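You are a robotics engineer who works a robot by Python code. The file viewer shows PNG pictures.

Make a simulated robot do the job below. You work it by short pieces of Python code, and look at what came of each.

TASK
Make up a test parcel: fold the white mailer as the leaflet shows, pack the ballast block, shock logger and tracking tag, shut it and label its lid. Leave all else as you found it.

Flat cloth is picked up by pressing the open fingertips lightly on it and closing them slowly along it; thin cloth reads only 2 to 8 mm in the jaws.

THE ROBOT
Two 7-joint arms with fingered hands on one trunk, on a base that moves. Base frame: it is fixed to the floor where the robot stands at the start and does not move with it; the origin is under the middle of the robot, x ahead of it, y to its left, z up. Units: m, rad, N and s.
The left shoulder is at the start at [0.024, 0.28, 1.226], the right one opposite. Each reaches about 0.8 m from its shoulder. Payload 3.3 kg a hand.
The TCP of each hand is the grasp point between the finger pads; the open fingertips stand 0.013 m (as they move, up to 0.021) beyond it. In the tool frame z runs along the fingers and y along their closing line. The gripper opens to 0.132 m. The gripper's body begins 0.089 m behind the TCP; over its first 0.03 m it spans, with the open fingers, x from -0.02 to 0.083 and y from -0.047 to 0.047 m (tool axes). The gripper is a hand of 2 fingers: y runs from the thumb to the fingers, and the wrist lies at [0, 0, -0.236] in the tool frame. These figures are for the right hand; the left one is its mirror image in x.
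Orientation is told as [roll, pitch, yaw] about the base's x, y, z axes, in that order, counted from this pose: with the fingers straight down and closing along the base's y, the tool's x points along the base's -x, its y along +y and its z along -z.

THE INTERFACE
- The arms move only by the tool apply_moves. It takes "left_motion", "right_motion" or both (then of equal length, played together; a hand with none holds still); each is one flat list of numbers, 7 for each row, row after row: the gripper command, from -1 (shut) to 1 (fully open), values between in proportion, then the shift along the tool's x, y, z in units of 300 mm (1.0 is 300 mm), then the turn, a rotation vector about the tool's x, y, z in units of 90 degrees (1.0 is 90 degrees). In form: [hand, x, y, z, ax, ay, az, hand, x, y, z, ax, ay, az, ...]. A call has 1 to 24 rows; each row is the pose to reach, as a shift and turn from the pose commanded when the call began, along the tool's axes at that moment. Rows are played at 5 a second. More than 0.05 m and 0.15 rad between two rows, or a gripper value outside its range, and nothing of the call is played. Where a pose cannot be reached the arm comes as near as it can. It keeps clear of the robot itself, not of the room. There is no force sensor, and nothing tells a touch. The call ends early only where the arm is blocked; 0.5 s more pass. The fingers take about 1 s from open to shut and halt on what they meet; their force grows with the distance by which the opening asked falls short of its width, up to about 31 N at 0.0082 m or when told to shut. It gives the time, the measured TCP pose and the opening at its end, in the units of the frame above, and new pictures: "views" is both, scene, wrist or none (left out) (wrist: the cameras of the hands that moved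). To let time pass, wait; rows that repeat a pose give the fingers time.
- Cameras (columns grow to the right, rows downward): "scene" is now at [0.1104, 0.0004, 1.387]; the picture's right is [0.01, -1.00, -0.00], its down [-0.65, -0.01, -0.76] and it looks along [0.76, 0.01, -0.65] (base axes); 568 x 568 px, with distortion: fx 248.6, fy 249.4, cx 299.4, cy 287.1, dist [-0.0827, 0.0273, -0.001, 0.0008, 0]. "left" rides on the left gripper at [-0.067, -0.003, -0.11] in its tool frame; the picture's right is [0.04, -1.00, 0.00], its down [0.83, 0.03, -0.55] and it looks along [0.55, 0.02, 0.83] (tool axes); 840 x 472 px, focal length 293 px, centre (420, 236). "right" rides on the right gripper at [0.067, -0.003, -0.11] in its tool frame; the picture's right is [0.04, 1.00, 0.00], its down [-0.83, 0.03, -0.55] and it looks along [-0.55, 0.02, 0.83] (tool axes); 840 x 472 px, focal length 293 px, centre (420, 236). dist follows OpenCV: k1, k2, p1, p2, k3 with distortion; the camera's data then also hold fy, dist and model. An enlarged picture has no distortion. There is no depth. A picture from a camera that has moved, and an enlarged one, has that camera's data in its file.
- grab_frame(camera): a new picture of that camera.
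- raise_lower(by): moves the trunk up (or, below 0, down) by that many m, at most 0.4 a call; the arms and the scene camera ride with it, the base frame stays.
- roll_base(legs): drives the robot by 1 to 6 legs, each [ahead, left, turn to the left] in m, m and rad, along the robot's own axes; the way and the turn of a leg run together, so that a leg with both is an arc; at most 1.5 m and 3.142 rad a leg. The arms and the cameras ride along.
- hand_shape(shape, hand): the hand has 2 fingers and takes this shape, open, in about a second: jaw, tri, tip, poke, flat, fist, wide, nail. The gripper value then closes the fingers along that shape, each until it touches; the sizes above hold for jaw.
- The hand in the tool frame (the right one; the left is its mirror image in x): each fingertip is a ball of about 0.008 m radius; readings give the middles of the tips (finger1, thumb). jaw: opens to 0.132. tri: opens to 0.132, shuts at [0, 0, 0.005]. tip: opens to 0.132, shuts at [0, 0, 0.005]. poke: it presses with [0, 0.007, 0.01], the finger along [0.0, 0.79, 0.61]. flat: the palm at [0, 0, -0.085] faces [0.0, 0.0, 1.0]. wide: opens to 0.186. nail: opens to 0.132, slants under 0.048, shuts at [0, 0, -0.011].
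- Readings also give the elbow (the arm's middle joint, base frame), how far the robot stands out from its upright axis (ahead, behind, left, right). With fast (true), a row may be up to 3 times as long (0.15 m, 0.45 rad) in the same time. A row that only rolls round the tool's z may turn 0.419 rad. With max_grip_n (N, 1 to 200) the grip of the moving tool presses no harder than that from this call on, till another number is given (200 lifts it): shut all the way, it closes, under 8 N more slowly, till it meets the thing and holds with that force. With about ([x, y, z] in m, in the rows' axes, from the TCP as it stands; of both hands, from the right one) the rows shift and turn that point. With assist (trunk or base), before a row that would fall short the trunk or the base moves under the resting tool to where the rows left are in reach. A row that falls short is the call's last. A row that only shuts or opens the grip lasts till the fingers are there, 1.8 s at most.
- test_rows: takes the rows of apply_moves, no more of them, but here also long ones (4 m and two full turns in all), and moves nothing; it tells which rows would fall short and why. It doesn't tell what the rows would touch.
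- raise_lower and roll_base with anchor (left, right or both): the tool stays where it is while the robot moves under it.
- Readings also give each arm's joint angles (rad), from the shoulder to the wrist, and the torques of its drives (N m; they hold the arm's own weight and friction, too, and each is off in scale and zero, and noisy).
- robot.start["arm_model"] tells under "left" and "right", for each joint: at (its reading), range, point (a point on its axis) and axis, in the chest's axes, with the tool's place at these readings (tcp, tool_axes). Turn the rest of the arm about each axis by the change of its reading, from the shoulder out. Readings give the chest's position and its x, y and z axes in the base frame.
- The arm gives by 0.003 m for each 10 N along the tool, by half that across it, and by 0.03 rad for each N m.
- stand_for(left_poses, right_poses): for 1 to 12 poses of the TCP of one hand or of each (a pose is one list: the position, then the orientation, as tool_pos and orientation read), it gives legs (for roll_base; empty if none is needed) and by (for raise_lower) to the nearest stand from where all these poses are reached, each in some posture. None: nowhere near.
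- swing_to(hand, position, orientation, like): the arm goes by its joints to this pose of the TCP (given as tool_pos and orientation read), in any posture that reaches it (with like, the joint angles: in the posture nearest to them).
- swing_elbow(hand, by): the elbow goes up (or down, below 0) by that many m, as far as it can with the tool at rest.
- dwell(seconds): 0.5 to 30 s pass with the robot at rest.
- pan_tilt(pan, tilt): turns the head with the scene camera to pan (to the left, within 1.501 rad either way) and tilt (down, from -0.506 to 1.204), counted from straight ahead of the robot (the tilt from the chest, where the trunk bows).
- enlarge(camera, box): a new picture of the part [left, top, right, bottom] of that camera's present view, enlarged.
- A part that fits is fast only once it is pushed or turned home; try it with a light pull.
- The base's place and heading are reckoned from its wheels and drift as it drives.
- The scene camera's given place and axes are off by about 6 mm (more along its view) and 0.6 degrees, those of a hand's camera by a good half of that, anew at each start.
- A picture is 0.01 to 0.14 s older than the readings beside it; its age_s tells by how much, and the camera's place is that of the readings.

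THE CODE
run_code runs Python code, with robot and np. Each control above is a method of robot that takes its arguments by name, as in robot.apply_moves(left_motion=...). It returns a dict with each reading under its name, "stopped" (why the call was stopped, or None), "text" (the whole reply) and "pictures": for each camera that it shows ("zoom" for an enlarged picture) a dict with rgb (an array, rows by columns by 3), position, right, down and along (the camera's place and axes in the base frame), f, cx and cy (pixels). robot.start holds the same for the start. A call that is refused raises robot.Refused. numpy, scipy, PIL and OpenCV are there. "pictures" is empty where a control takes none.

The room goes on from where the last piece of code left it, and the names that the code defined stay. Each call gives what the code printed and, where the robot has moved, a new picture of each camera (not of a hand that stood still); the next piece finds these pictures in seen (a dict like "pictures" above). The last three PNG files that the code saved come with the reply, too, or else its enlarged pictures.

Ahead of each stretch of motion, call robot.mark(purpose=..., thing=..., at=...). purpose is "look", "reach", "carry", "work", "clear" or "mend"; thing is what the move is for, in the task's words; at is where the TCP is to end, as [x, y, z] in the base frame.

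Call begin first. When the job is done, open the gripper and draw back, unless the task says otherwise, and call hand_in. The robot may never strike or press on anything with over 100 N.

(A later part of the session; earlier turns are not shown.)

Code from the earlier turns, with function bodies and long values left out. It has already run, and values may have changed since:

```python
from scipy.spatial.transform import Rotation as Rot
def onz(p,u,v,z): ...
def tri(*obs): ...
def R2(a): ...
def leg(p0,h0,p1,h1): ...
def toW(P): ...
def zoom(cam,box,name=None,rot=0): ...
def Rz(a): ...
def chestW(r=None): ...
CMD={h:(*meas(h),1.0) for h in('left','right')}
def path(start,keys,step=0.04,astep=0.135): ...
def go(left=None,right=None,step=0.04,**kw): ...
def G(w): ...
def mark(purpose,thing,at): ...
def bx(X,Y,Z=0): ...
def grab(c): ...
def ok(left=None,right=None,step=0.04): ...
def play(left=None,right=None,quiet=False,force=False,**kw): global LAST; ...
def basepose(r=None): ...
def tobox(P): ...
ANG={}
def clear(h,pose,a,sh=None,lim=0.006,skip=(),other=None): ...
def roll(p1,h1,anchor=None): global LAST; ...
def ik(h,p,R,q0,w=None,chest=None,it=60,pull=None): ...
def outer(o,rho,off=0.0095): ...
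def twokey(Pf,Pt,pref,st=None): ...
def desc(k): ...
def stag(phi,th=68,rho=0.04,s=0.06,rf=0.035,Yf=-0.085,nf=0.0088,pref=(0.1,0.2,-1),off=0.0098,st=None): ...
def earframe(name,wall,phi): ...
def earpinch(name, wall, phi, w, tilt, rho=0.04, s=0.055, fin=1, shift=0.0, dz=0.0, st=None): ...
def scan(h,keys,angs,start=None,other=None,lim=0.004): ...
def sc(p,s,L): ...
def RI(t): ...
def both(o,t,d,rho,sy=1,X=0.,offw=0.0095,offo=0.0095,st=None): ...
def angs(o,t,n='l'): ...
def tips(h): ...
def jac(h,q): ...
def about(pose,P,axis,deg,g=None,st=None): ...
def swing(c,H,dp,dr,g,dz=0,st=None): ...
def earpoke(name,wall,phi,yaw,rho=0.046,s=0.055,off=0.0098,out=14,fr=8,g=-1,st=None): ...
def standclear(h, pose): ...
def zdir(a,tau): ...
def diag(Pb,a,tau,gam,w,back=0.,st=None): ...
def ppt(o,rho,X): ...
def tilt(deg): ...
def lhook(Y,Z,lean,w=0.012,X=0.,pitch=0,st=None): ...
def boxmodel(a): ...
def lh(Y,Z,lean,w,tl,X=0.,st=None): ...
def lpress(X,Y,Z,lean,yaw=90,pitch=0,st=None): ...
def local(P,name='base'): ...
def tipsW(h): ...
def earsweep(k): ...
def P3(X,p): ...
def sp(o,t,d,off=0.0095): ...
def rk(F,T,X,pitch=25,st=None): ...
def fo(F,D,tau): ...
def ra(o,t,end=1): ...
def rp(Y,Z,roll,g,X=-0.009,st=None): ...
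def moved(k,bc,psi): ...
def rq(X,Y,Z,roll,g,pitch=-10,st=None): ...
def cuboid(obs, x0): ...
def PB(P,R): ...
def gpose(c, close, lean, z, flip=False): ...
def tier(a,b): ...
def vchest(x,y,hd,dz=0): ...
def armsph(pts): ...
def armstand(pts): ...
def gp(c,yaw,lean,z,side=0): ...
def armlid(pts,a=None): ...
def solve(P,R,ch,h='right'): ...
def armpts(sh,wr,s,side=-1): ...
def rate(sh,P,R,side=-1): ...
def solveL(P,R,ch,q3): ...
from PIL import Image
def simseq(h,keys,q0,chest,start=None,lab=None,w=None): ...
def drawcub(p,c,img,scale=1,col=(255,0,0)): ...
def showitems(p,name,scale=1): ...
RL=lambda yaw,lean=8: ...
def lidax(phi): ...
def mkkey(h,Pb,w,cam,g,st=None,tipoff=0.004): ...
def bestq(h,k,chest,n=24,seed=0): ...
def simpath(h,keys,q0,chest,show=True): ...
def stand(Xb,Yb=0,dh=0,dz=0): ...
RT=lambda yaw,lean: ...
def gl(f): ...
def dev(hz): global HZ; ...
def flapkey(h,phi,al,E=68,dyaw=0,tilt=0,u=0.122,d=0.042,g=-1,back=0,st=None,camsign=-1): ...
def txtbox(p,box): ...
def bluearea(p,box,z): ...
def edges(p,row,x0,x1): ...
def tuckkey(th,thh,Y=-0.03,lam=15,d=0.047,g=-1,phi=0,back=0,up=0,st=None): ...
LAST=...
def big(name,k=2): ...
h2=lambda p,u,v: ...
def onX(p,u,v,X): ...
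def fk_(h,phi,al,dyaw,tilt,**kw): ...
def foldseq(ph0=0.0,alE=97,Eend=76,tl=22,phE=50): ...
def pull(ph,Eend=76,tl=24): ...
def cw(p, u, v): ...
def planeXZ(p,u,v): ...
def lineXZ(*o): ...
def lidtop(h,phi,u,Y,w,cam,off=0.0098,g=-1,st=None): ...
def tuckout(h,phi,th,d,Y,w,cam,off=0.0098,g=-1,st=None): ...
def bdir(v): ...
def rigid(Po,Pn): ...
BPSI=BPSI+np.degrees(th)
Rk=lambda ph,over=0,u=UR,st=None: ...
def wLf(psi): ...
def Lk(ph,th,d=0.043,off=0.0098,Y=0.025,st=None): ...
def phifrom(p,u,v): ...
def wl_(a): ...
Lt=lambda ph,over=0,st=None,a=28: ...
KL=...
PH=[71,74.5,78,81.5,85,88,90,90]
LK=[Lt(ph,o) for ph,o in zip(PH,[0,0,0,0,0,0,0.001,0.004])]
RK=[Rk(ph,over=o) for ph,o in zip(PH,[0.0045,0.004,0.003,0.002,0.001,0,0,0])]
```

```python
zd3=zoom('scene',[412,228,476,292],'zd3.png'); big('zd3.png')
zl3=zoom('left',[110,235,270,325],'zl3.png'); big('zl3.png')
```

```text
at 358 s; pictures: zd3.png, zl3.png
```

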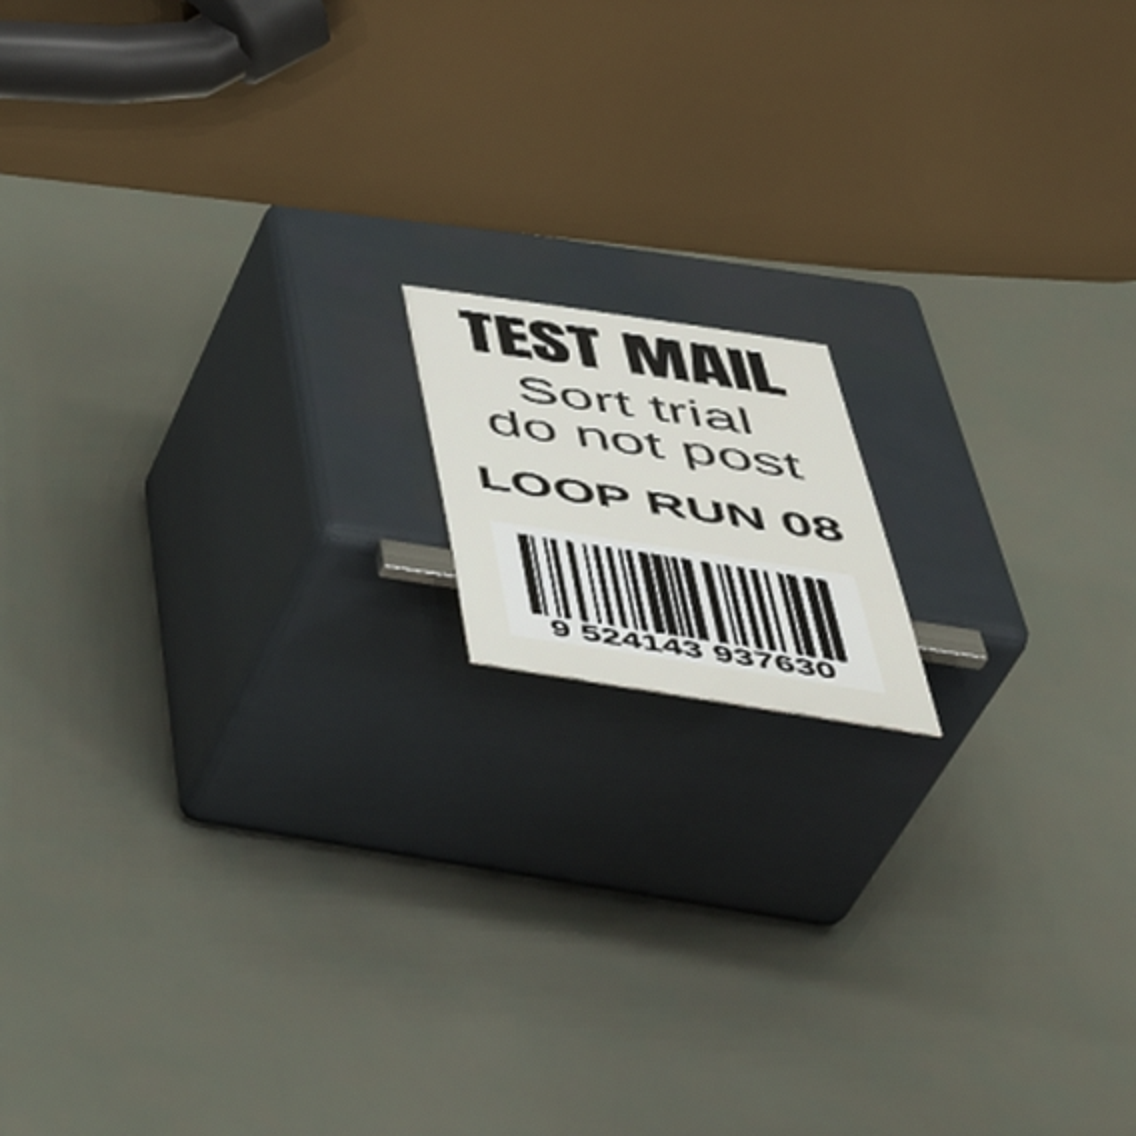

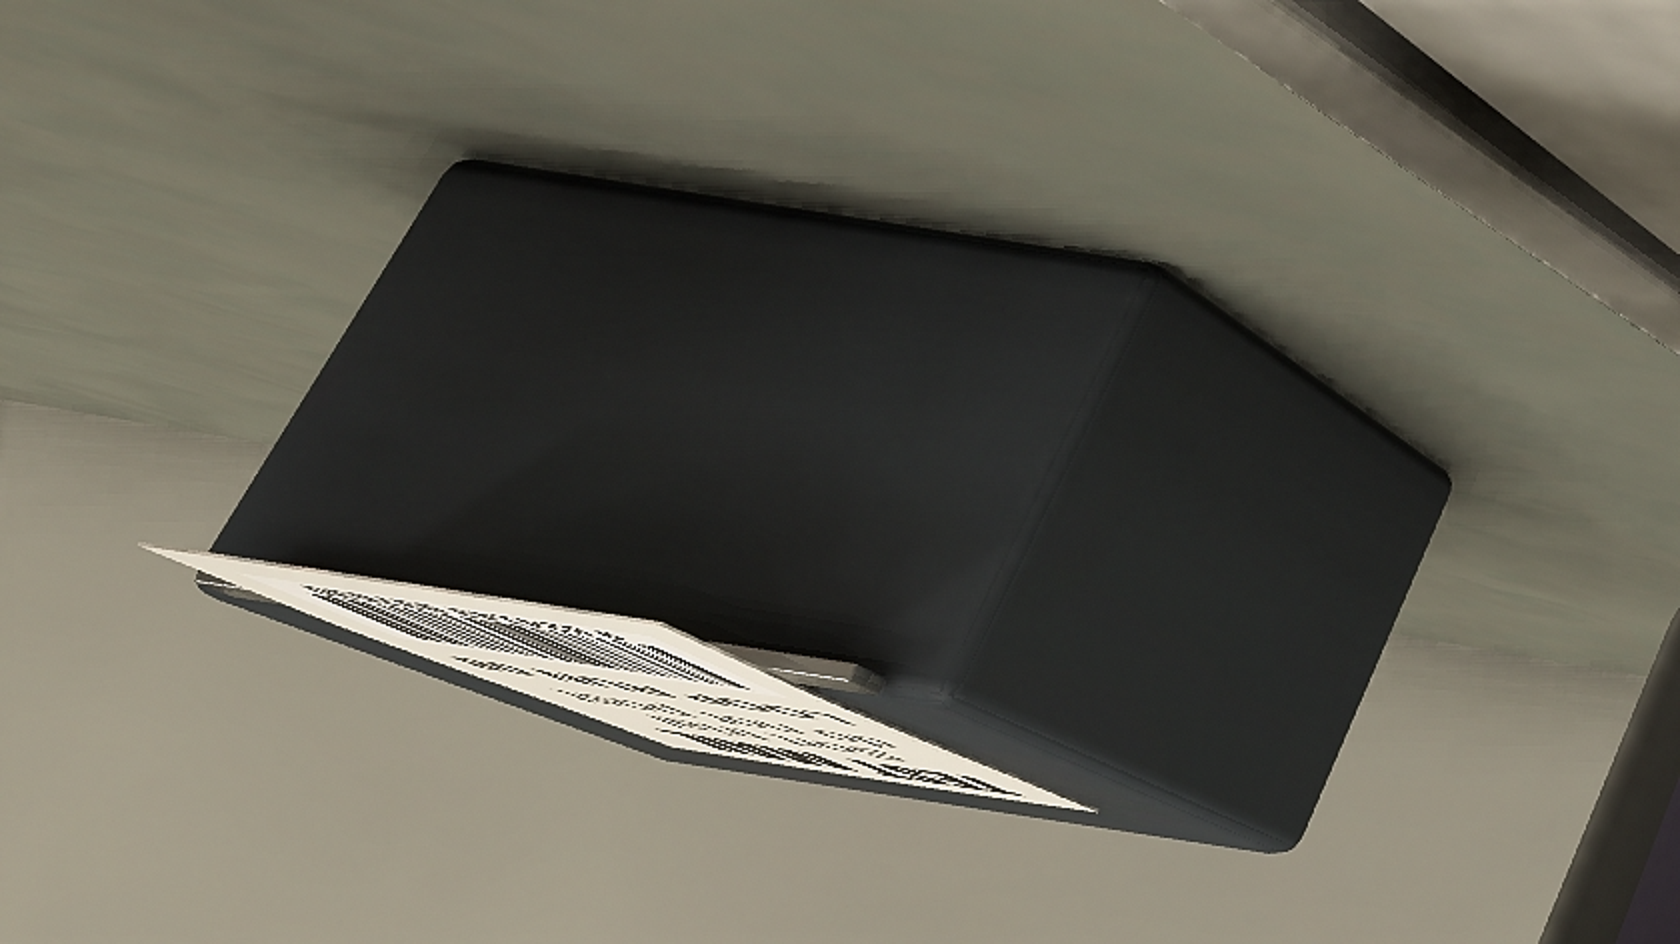

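```python
LB={}
for nm,(a_,b_) in {'NL':((470,662),(665,622)),'NR':((943,737),(137,544)),'FL':((402,285),(1097,811)),'FR':((828,345),(668,744)),'barL':((378,572),(853,680)),'botNL':((187,817),(1160,263)),'botNR':((838,925),(460,160)),'topNL':((322,535),(945,697))}.items():
    P_,e=tri(h2(zd3,*a_),h2(zl3,*b_)); LB[nm]=P_; print(nm,P_.round(4),e)
d=(LB['FL']-LB['NL']+LB['FR']-LB['NR'])/2; print(np.linalg.norm(d),np.degrees(np.arctan2(d[1],d[0])),np.linalg.norm(LB['NL']-LB['NR']))
def labkey(P,yaw,pitch,g=-1,back=0,st=None,roll=0):
    # right hand, closing axis upright, camera on the right; yaw = direction the fingers point (W), pitch = how far they point down
    y,b=np.radians(yaw),np.radians(pitch)
    z=np.array([np.cos(y)*np.cos(b),np.sin(y)*np.cos(b),-np.sin(b)]); x=np.array([np.sin(y),-np.cos(y),0])
    R=np.c_[x,np.cross(z,x),z]@Rz(roll)
    k=(np.array(P)-(0.004+back)*z,R,g); return k+(st,) if st else k
def margin(h,k,chest,q0s):
    best=None; rg=np.array(robot.start['arm_model'][h]['range'])
    for q0 in q0s:
        q,e,a,pts=ik(h,k[0],k[1],np.array(q0,float),chest=chest)
        if e<0.002 and a<1:
            m=float(np.min(np.minimum(q-rg[:,0],rg[:,1]-q))); 
            if best is None or m>best[0]: best=(m,q,(pts-chest[0])@chest[1])
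    return best
place=labkey(bx(-0.046,-0.005,0.105),BPSI,18)
Lp=mkkey('left',np.array([0.04,-0.019,0.085]),np.array([-0.45,0.55,0.70]),np.array([0.3,-0.6,0.7])*-1,-1)
b0=tobox(np.r_[basepose()[0],0]); print(b0,np.degrees(basepose()[1])-BPSI)
for Xb,Yb,dh in((-0.472,-0.039,5.3),(-0.57,-0.045,5.3),(-0.57,0.03,0),(-0.56,0.10,-6),(-0.55,0.16,-12),(-0.52,0.22,-20),(-0.60,0.1,-5)):
    ch=stand(Xb,Yb,dh,0.003)
    a_=margin('right',place,ch,[[1.67,0.03,-2.02,1.9,-1.21,-1.55,0.11],[1.0,0.6,-2.1,2.1,1.1,-0.9,-2.2],[1.4,0.1,-2.2,1.8,0,-1.6,-1.0]])
    b_=margin('left',Lp,ch,[[1.8,0.1,-2.0,1.3,-1.0,0.2,0.8]])
    f=lambda x: None if x is None else (round(x[0],2),x[1].round(2).tolist(),x[2][5].round(2).tolist())
    print((Xb,Yb,dh),'R',f(a_),'L',f(b_))
```

```text
NL [ 0.6934 -0.2536  0.8524] [0.0009, 0.0009]
NR [ 0.6885 -0.3309  0.8527] [0.0011, 0.0011]
FL [ 0.8077 -0.2601  0.8546] [0.0011, 0.0011]
FR [ 0.8037 -0.3378  0.8544] [0.0016, 0.0016]
barL [ 0.7164 -0.2414  0.8528] [0.0005, 0.0005]
botNL [ 0.7307 -0.2363  0.7771] [0.0009, 0.0009]
botNR [ 0.7243 -0.3554  0.7773] [0.001, 0.001]
topNL [ 0.7263 -0.2337  0.852 ] [0.0009, 0.0009]
0.11490792170969097 -3.319718252035277 0.07740002946803216
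[-0.4716 -0.0391 -0.781 ] 5.334345074868617
(-0.472, -0.039, 5.3) R (0.04, [1.18, -0.09, -2.0, 1.76, -0.06, -1.96, -1.05], [0.19, 0.01, -0.21]) L (0.49, [1.64, 0.21, -2.07, 1.51, -0.33, -0.18, 0.13], [0.41, 0.11, -0.13])
(-0.57, -0.045, 5.3) R (0.36, [1.23, -0.04, -1.94, 1.49, -0.01, -1.63, -1.16], [0.29, 0.01, -0.21]) L (0.38, [1.56, -0.02, -2.12, 0.82, -0.3, 0.27, 0.06], [0.5, 0.11, -0.13])
(-0.57, 0.03, 0) R (0.43, [1.33, 0.08, -2.05, 1.66, -0.0, -1.57, -1.09], [0.29, -0.04, -0.21]) L (0.33, [1.55, -0.07, -2.08, 0.82, -0.36, 0.15, 0.12], [0.49, 0.08, -0.13])
(-0.56, 0.1, -6) R (0.36, [1.46, -0.01, -2.07, 1.68, -1.11, -1.44, 0.02], [0.29, -0.08, -0.21]) L (0.31, [1.55, -0.09, -2.02, 0.86, -0.42, 0.01, 0.18], [0.48, 0.06, -0.13])
(-0.55, 0.16, -12) R (0.39, [1.04, 0.3, -1.95, 1.73, 1.08, -1.11, -2.35], [0.3, -0.11, -0.21]) L (0.29, [1.53, -0.11, -1.98, 0.86, -0.48, -0.1, 0.23], [0.47, 0.05, -0.13])
(-0.52, 0.22, -20) R (0.57, [1.12, 0.4, -1.99, 1.8, 0.83, -1.0, -2.14], [0.3, -0.13, -0.21]) L (0.33, [1.58, -0.08, -2.01, 1.02, -0.53, -0.26, 0.43], [0.45, 0.05, -0.13])
(-0.6, 0.1, -5) R (0.49, [1.04, 0.2, -1.87, 1.55, 0.97, -1.18, -2.25], [0.33, -0.08, -0.21]) L None
at 358 s; pictures: none, as the robot has not moved
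```

```python
s=grab('scene')
print('stand',[onz(*h2(s,u,v),z).round(3) for u,v,z in((972,803,0.781),(943,664,0.781),(1090,537,1.035))])
LYAW=-3.3; REL=12
ld=np.array([np.cos(np.radians(LYAW)),np.sin(np.radians(LYAW)),0]); ll=np.array([-ld[1],ld[0],0])
NM=(LB['NL']+LB['NR'])/2-0.004*ld
PIN=NM+0.011*ld+0.010*ll
p,R,_=CMD['right']
gw=G(0.03)
KR=[(p+[0,0,0.025],R,-1,0.015),
    labkey([0.52,-0.03,0.925],-12,58,G(0.01),st=0.045,roll=0),
    labkey([0.585,-0.18,0.895],-16,30,gw,st=0.045),
    labkey(PIN,LYAW-REL,10,gw,back=0.05,st=0.04)]
print(Rot.from_matrix(R.T@KR[1][1]).as_rotvec(degrees=True).round(0))
q=simseq('right',KR+[labkey(PIN,LYAW-REL,10,gw)],np.array(LAST['right_joint angles']),chestW(),start=CMD['right'])
A90=dict(ANG,T=88,L=91,Dl=90,Dr=90)
print([c for c in (clear('right',r_,A90,lim=0.012) for r_ in path(KR[0],KR[1:]+[labkey(PIN,LYAW-REL,10,gw)])) if c])
print(ok(right=KR+[labkey(PIN,LYAW-REL,10,gw)]))
```

```text
stand [array([ 0.328, -0.323,  0.781]), array([ 0.518, -0.338,  0.781]), array([ 0.491, -0.345,  1.035])]
[ 37.   8. -51.]
0 2 err 0.0000 q [ 1.81  0.06 -2.07  1.13 -0.8   0.37  0.9 ] elbow [ 0.32 -0.18  1.23] reach 0.488 stand 0.205 lid 0.089 ('wrist', np.float64(0.292))
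1 9 err 0.0000 q [ 2.01 -0.01 -2.23  1.45 -1.13 -0.05  0.29] elbow [ 0.3  -0.17  1.28] reach 0.433 stand 0.223 lid 0.104 ('cam', np.float64(0.232))
2 4 err 0.0000 q [ 1.74  0.3  -2.27  1.63 -1.24 -0.92  0.38] elbow [ 0.33 -0.25  1.2 ] reach 0.401 stand 0.152 lid 0.132 ('cam', np.float64(0.099))
3 3 err 0.0000 q [ 1.27  0.63 -2.24  1.3   0.56 -1.2  -1.27] elbow [ 0.3  -0.35  1.08] reach 0.473 stand 0.012 lid 0.123 ('cam', np.float64(0.025))
4 2 err 0.0000 q [ 1.19  0.56 -2.08  0.99  0.38 -0.98 -1.18] elbow [ 0.3  -0.33  1.06] reach 0.516 stand 0.002 lid 0.182 ('cam', np.float64(0.057))
[]
True
at 358 s; pictures: scene
```

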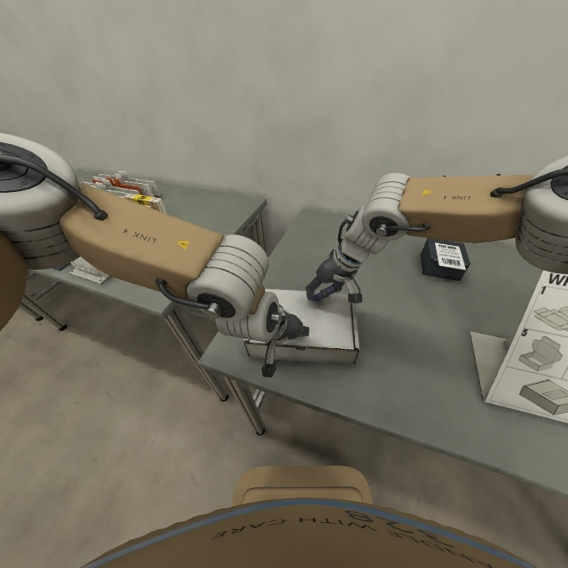

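```python
REL=25
def labkeyL(P,yaw,pitch,g=-1,back=0,st=None):
    y,b=np.radians(yaw),np.radians(pitch)
    z=np.array([np.cos(y)*np.cos(b),np.sin(y)*np.cos(b),-np.sin(b)]); x=np.array([np.sin(y),-np.cos(y),0])   # camera (-x) on the left
    R=np.c_[x,np.cross(z,x),z]
    k=(np.array(P)-(0.004+back)*z,R,g); return k+(st,) if st else k
PIN=NM+0.011*ld
SP=(np.array([0.015,-0.185]),-18.0)
def tochest(k,src,dst):  # the same pose relative to the base, moved from stand src to stand dst
    Rr=Rz(dst[1]-src[1]); return (Rr@(k[0]-np.r_[src[0],0])+np.r_[dst[0],0],Rr@k[1])+tuple(k[2:])
NOW=(basepose()[0],np.degrees(basepose()[1]))
gw=G(0.03)
hover=labkeyL(PIN+[0,0,0.05],LYAW-REL,22,gw,back=0.10)
hoverN=tochest(hover,SP,NOW); print(hover[0].round(3),hoverN[0].round(3),tobox(hoverN[0]).round(3))
p,R,_=CMD['left']
KL=[(p+[0,0,0.03],R,-1,0.012),hoverN]
print(Rot.from_matrix(R.T@hoverN[1]).as_rotvec(degrees=True).round(0))
q,_e=simpath('left',[CMD['left']]+KL,LAST['left_joint angles'],chestW())
chP=vchest(SP[0][0],SP[0][1],SP[1],0.003)
KA=[hover,labkeyL(PIN,LYAW-REL,8,gw,back=0.045),labkeyL(PIN,LYAW-REL,8,gw)]
q=simseq('left',KA,q,chP)
p,R,_=CMD['right']
parkR=(np.r_[NOW[0]+R2(np.radians(NOW[1]))@np.array([0.36,-0.19]),1.0],R,-1)
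KR=[(p+[0,0,0.03],R,-1,0.012),parkR]
qr,_e=simpath('right',[CMD['right']]+KR,LAST['right_joint angles'],chestW())
print([c for c in (clear('left',r_,A90,lim=0.015) for r_ in path(KL[0],KL[1:])) if c])
a,l,t=leg(NOW[0],np.radians(NOW[1]),SP[0],np.radians(SP[1])); print(a,l,t)
pp=NOW[0].copy();hh=np.radians(NOW[1])
for i in range(60):
    pp=pp+R2(hh+t/120)@np.array([a,l])/60; hh+=t/60
    if i%10==9:
        st_=(pp,np.degrees(hh)); kl=tochest(hoverN,NOW,st_); kr=tochest(parkR,NOW,st_)
        pts=ik('right',kr[0],kr[1],qr,chest=vchest(pp[0],pp[1],st_[1],0.003))[3]
        print(pp.round(3),round(st_[1],1),'L',kl[0].round(3),clear('left',kl,A90,lim=0.04),'R',kr[0].round(3),standclear('right',kr),armstand(pts))
print(ok(left=KL,right=KR))
```

```text
[ 0.613 -0.247  0.942] [0.509 0.264 0.942] [0.102 0.141 0.161]
[36. 27. 93.]
  0 err 0.000 q [ 1.81  0.01 -2.02  1.83 -0.98 -0.41  1.64] reach 0.375 elb [0.3  0.26 0.06] j5 [ 0.3   0.08 -0.03] wr [ 0.31  0.07 -0.1 ]
  1 err 0.000 q [ 1.88  0.02 -1.97  1.86 -1.02 -0.34  1.67] reach 0.368 elb [0.3  0.26 0.08] j5 [0.3  0.08 0.  ] wr [ 0.31  0.07 -0.07]
  2 err 0.000 q [ 1.72  0.36 -2.22  1.77 -0.22 -1.04 -0.81] reach 0.398 elb [0.29 0.36 0.03] j5 [ 0.36  0.21 -0.08] wr [ 0.37  0.16 -0.14]
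0 1 err 0.0000 q [ 1.72  0.37 -2.21  1.8  -0.24 -1.06 -0.8 ] elbow [0.42 0.07 1.19] reach 0.392 stand 0.194 lid 0.074 ('palm', np.float64(0.12))
1 3 err 0.0000 q [ 1.19  0.23 -2.22  1.16  0.73 -0.85 -1.58] elbow [0.39 0.04 1.05] reach 0.487 stand 0.186 lid 0.036 ('neck', np.float64(0.108))
2 2 err 0.0000 q [ 1.14  0.11 -2.13  0.83  0.55 -0.67 -1.43] elbow [0.38 0.01 1.03] reach 0.527 stand 0.164 lid 0.041 ('wrist', np.float64(0.097))
  0 err 0.000 q [ 1.76  0.05 -2.09  1.11 -0.77  0.34  0.89] reach 0.492 elb [ 0.3  -0.27  0.04] j5 [ 0.44 -0.13 -0.02] wr [ 0.47 -0.12 -0.07]
  1 err 0.000 q [ 1.82  0.06 -2.07  1.13 -0.81  0.37  0.9 ] reach 0.487 elb [ 0.3  -0.27  0.06] j5 [ 0.44 -0.13  0.01] wr [ 0.47 -0.12 -0.04]
  2 err 0.000 q [ 2.21  0.81 -1.92  2.2  -1.04  0.28  1.13] reach 0.300 elb [ 0.2  -0.47  0.13] j5 [ 0.28 -0.29  0.11] wr [ 0.31 -0.27  0.05]
[]
0.06464427082739603 -0.20091227607207304 -0.5271592653589794
[-0.023 -0.015] 7.2 L [0.545 0.184 0.942] {} R [ 0.358 -0.158  1.   ] ('tp', np.float64(0.137)) 0.252
[-0.009 -0.047] 2.1 L [0.574 0.101 0.942] {} R [ 0.358 -0.224  1.   ] ('tp', np.float64(0.091)) 0.249
[ 0.001 -0.081] -2.9 L [0.595 0.015 0.942] {} R [ 0.351 -0.289  1.   ] ('ttip', np.float64(0.075)) 0.254
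[ 0.009 -0.115] -7.9 L [ 0.609 -0.071  0.942] {} R [ 0.339 -0.353  1.   ] ('ttip', np.float64(0.075)) 0.263
[ 0.014 -0.15 ] -13.0 L [ 0.615 -0.159  0.942] {} R [ 0.322 -0.416  1.   ] ('ttip', np.float64(0.084)) 0.275
[ 0.015 -0.185] -18.0 L [ 0.613 -0.247  0.942] {} R [ 0.299 -0.477  1.   ] ('ttip', np.float64(0.098)) 0.292
True
at 358 s; pictures: scene
```

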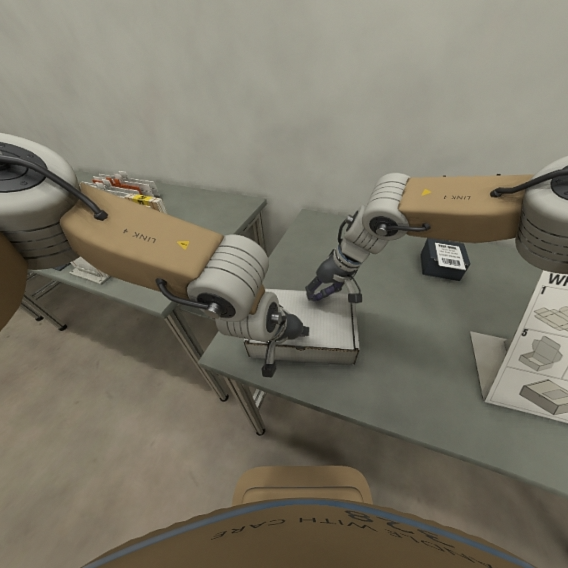

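```python
ANG.update(T=88,L=91,Dl=90,Dr=90)
mark('clear','lid of the mailer',KR[0][0])
r=go(left=KL[:1],right=KR[:1])
zs=zoom('scene',[225,248,397,420],'zs.png'); big('zs.png')
```

```text
left pos [0.3644 0.1267 0.8942] err [-0.7 -0.8 -0.1] rot [-0.2 -0.1  0.2] w 0.0001 q [ 1.88  0.03 -1.96  1.89 -1.04 -0.36  1.7 ] tau [12.6  1.4  4.8 -2.5  0.2 -0.4 -0.3]
right pos [0.48   0.0876 0.9002] err [1.9 1.  1.7] rot [ 0.1 -0.1 -0.2] w 0.0 q [ 1.83  0.08 -2.05  1.17 -0.82  0.35  0.91] tau [13.9 -0.   4.3 -2.   0.7 -0.1 -0.4]
t 358.8
at 359 s; pictures: scene, right, left, zs.png
```

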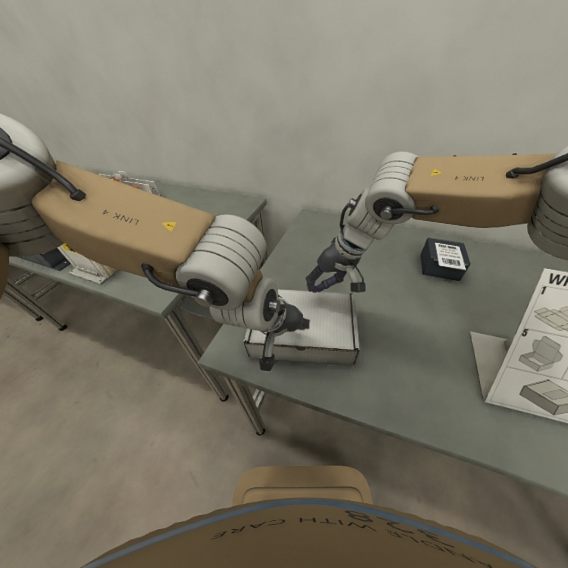

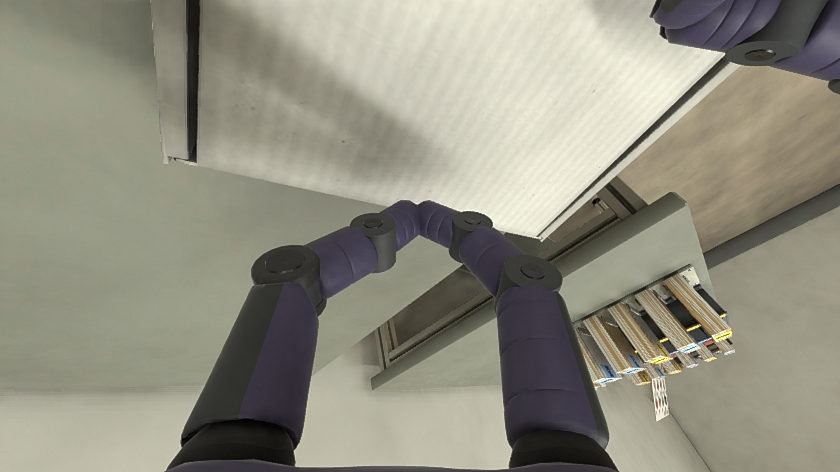

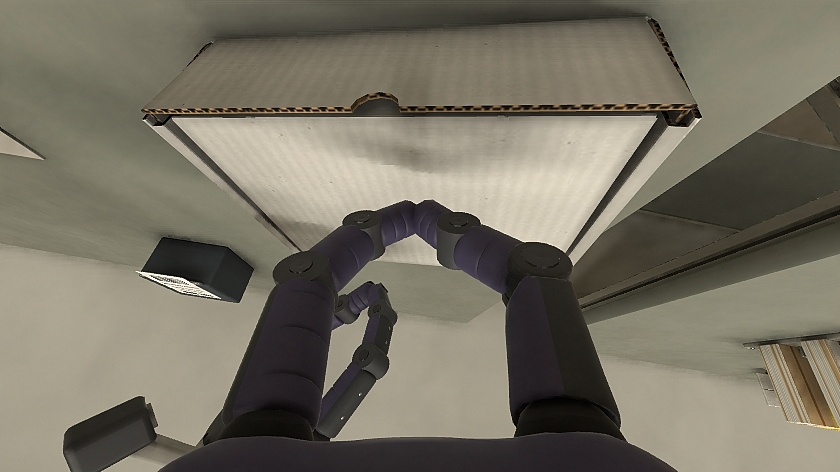

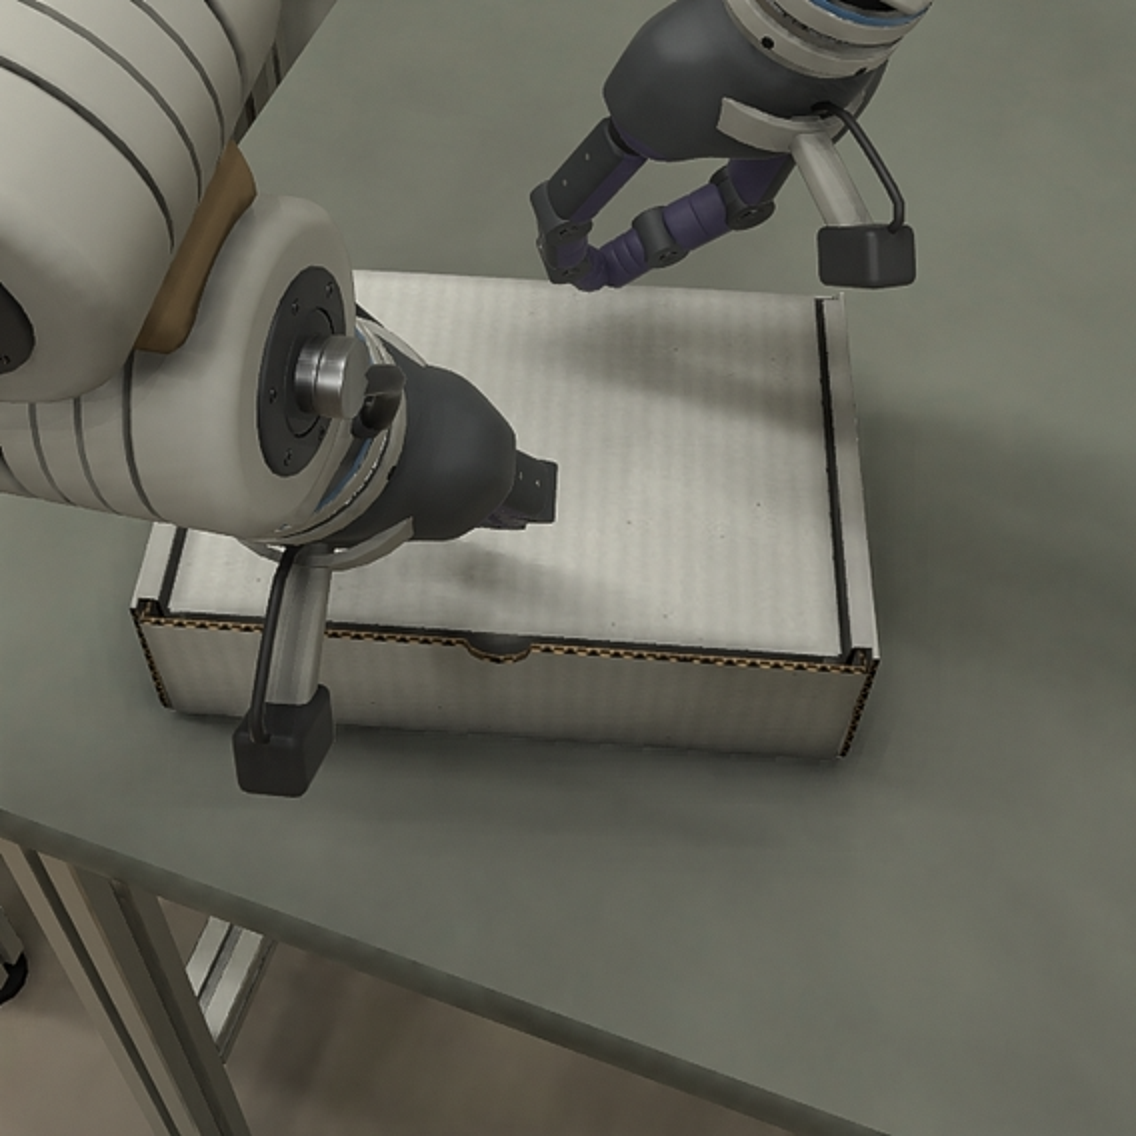

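```python
mark('reach','label',PIN)
r=go(left=KL[1:],right=KR[1:])
zbox=zoom('scene',[225,248,397,420],'zbox.png'); big('zbox.png')
if not r['stopped']:
    r=roll(SP[0],np.radians(SP[1]))
    print(toW(LAST['left_elbow']),toW(LAST['right_elbow']))
    zl3=zoom('left',[280,80,600,260],'zl3.png'); big('zl3.png')
```

```text
left pos [0.5097 0.2639 0.943 ] err [ 0.4 -0.   1.5] rot [-0.1 -0.  -0.1] w 0.0292 q [ 1.94  0.13 -2.52  1.8  -0.32 -1.01 -0.33] tau [13.9  1.3  3.4 -3.4  0.4 -0.6 -0.3]
right pos [ 0.3537 -0.0925  0.9994] err [ 0.5  0.5 -0.6] rot [ 0.1 -0.1 -0.2] w 0.0 q [ 2.24  0.81 -1.94  2.22 -1.02  0.28  1.16] tau [ 8.3 -3.2  4.7 -1.9  0.6 -0.2 -0.3]
t 362.7  
base (array([ 0.0131, -0.185 ]), -0.30099999999999993)
left pos [ 0.6121 -0.2423  0.9417] err [0. 0. 0.] rot [0. 0. 0.] w 0.0292 q [ 1.94  0.13 -2.52  1.8  -0.32 -1.01 -0.33] tau [13.6  0.9  3.2 -3.1  0.4 -0.7 -0.3]
right pos [ 0.3018 -0.4743  0.9999] err [0. 0. 0.] rot [0. 0. 0.] w 0.0 q [ 2.24  0.81 -1.94  2.22 -1.02  0.28  1.16] tau [ 8.5 -3.   4.8 -1.9  0.6 -0.2 -0.3]
t 364.9  
[0.3961 0.0145 1.2539] [ 0.0706 -0.6934  1.301 ]
at 365 s; pictures: scene, right, left, zbox.png, zl3.png
```

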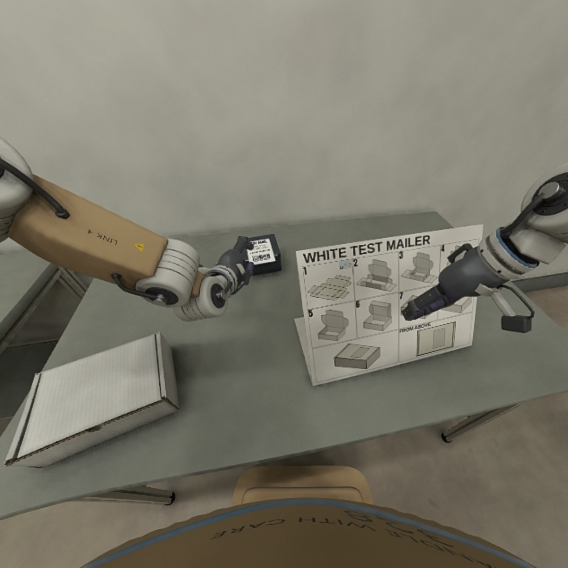

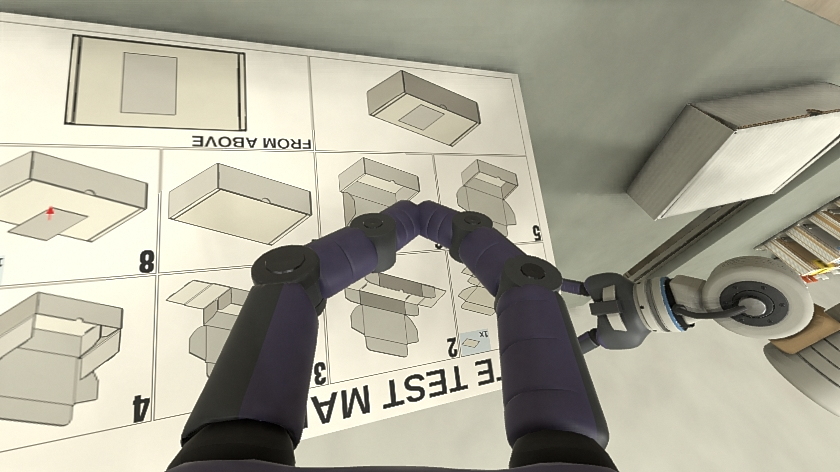

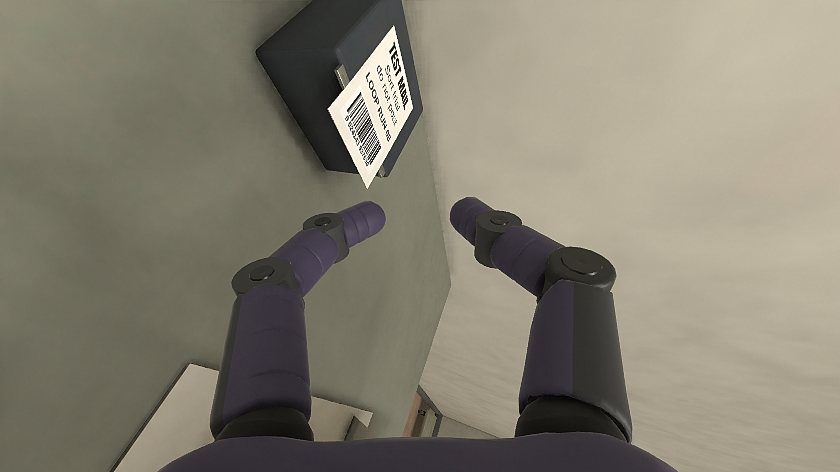

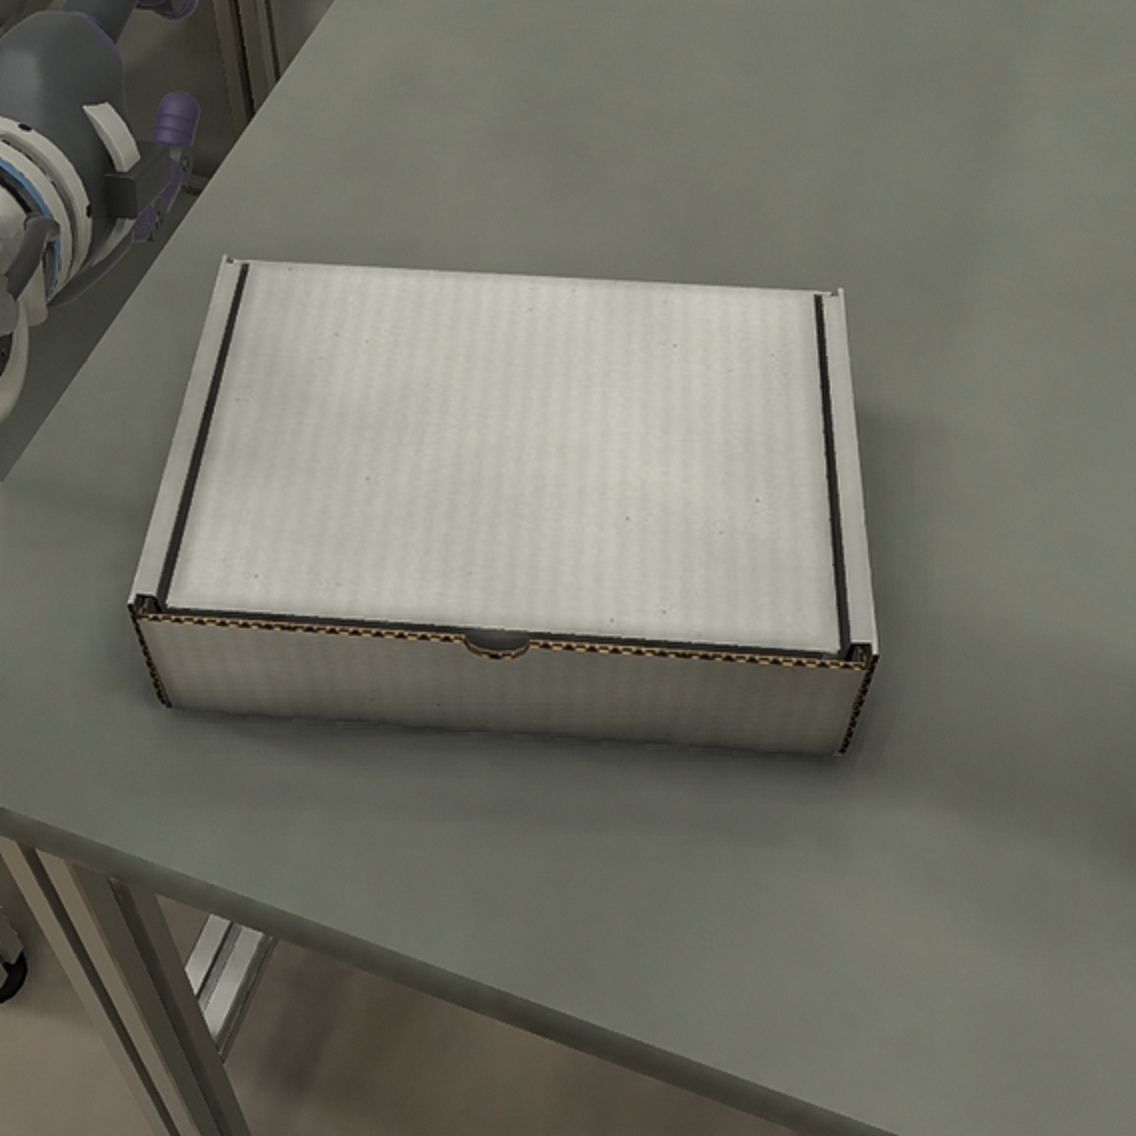

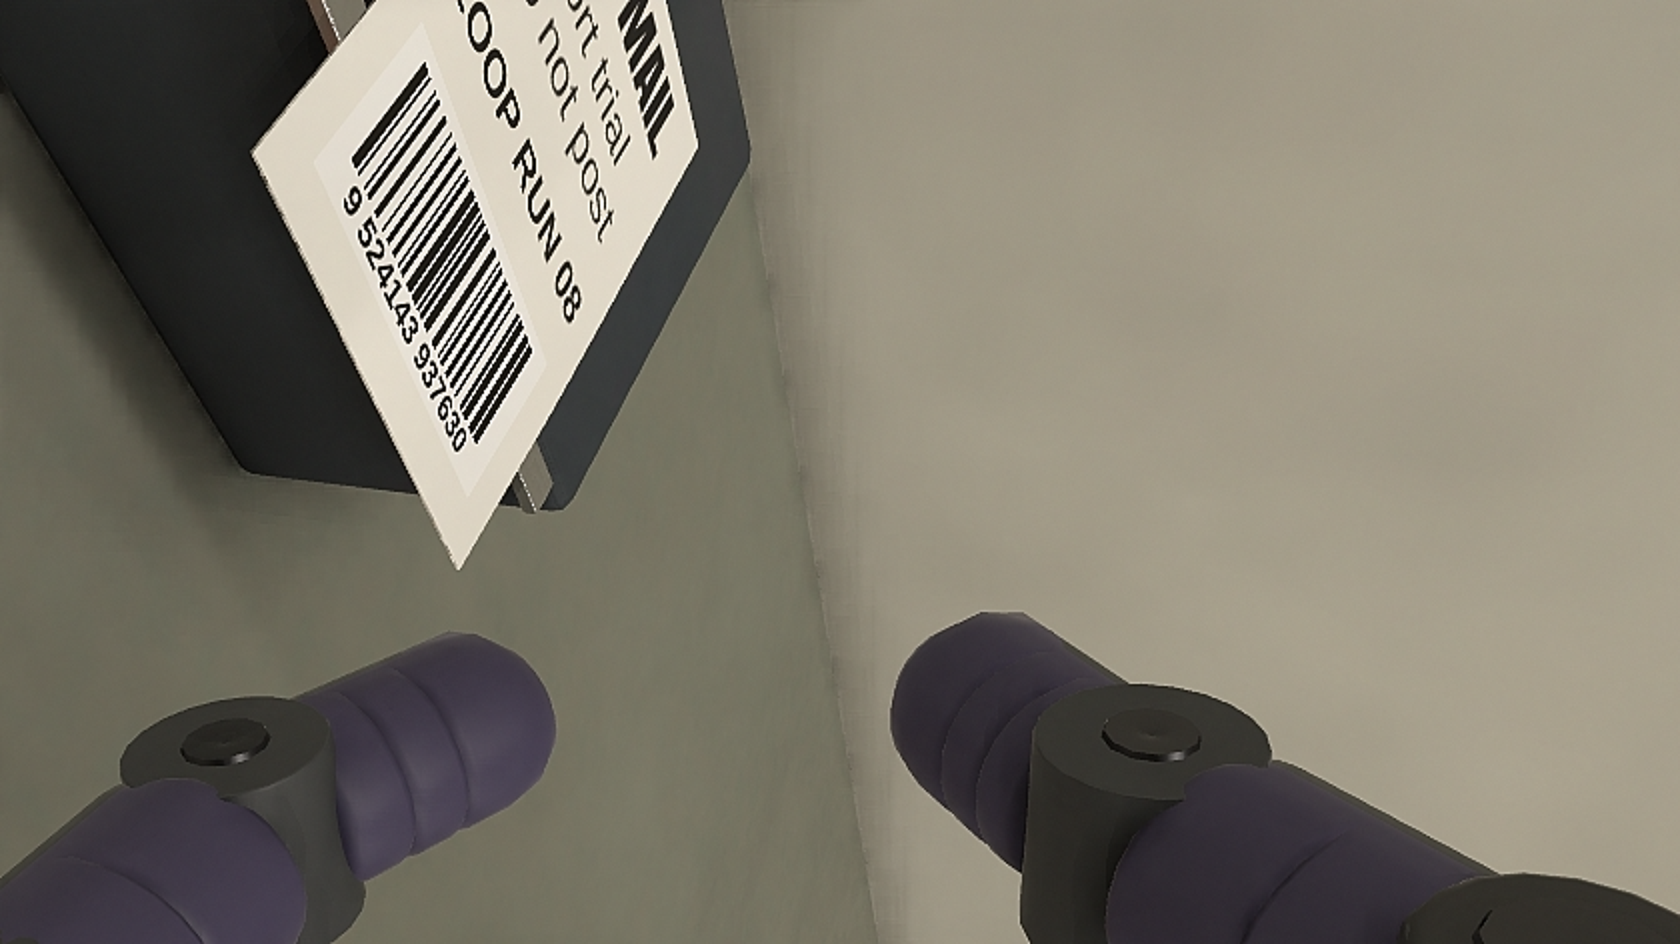

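```python
za=zoom('right',[30,10,290,156],'za.png'); im=Image.open('za.png').rotate(180); im.resize((im.width*2,im.height*2),Image.BICUBIC).save('za.png')
zb=zoom('right',[345,55,505,160],'zb.png'); im=Image.open('zb.png').rotate(180); im.resize((im.width*2,im.height*2),Image.BICUBIC).save('zb.png')
zc=zoom('right',[0,135,200,285],'zc.png'); im=Image.open('zc.png').rotate(180); im.resize((im.width*2,im.height*2),Image.BICUBIC).save('zc.png')
```

```text
at 365 s; pictures: za.png, zb.png, zc.png
```

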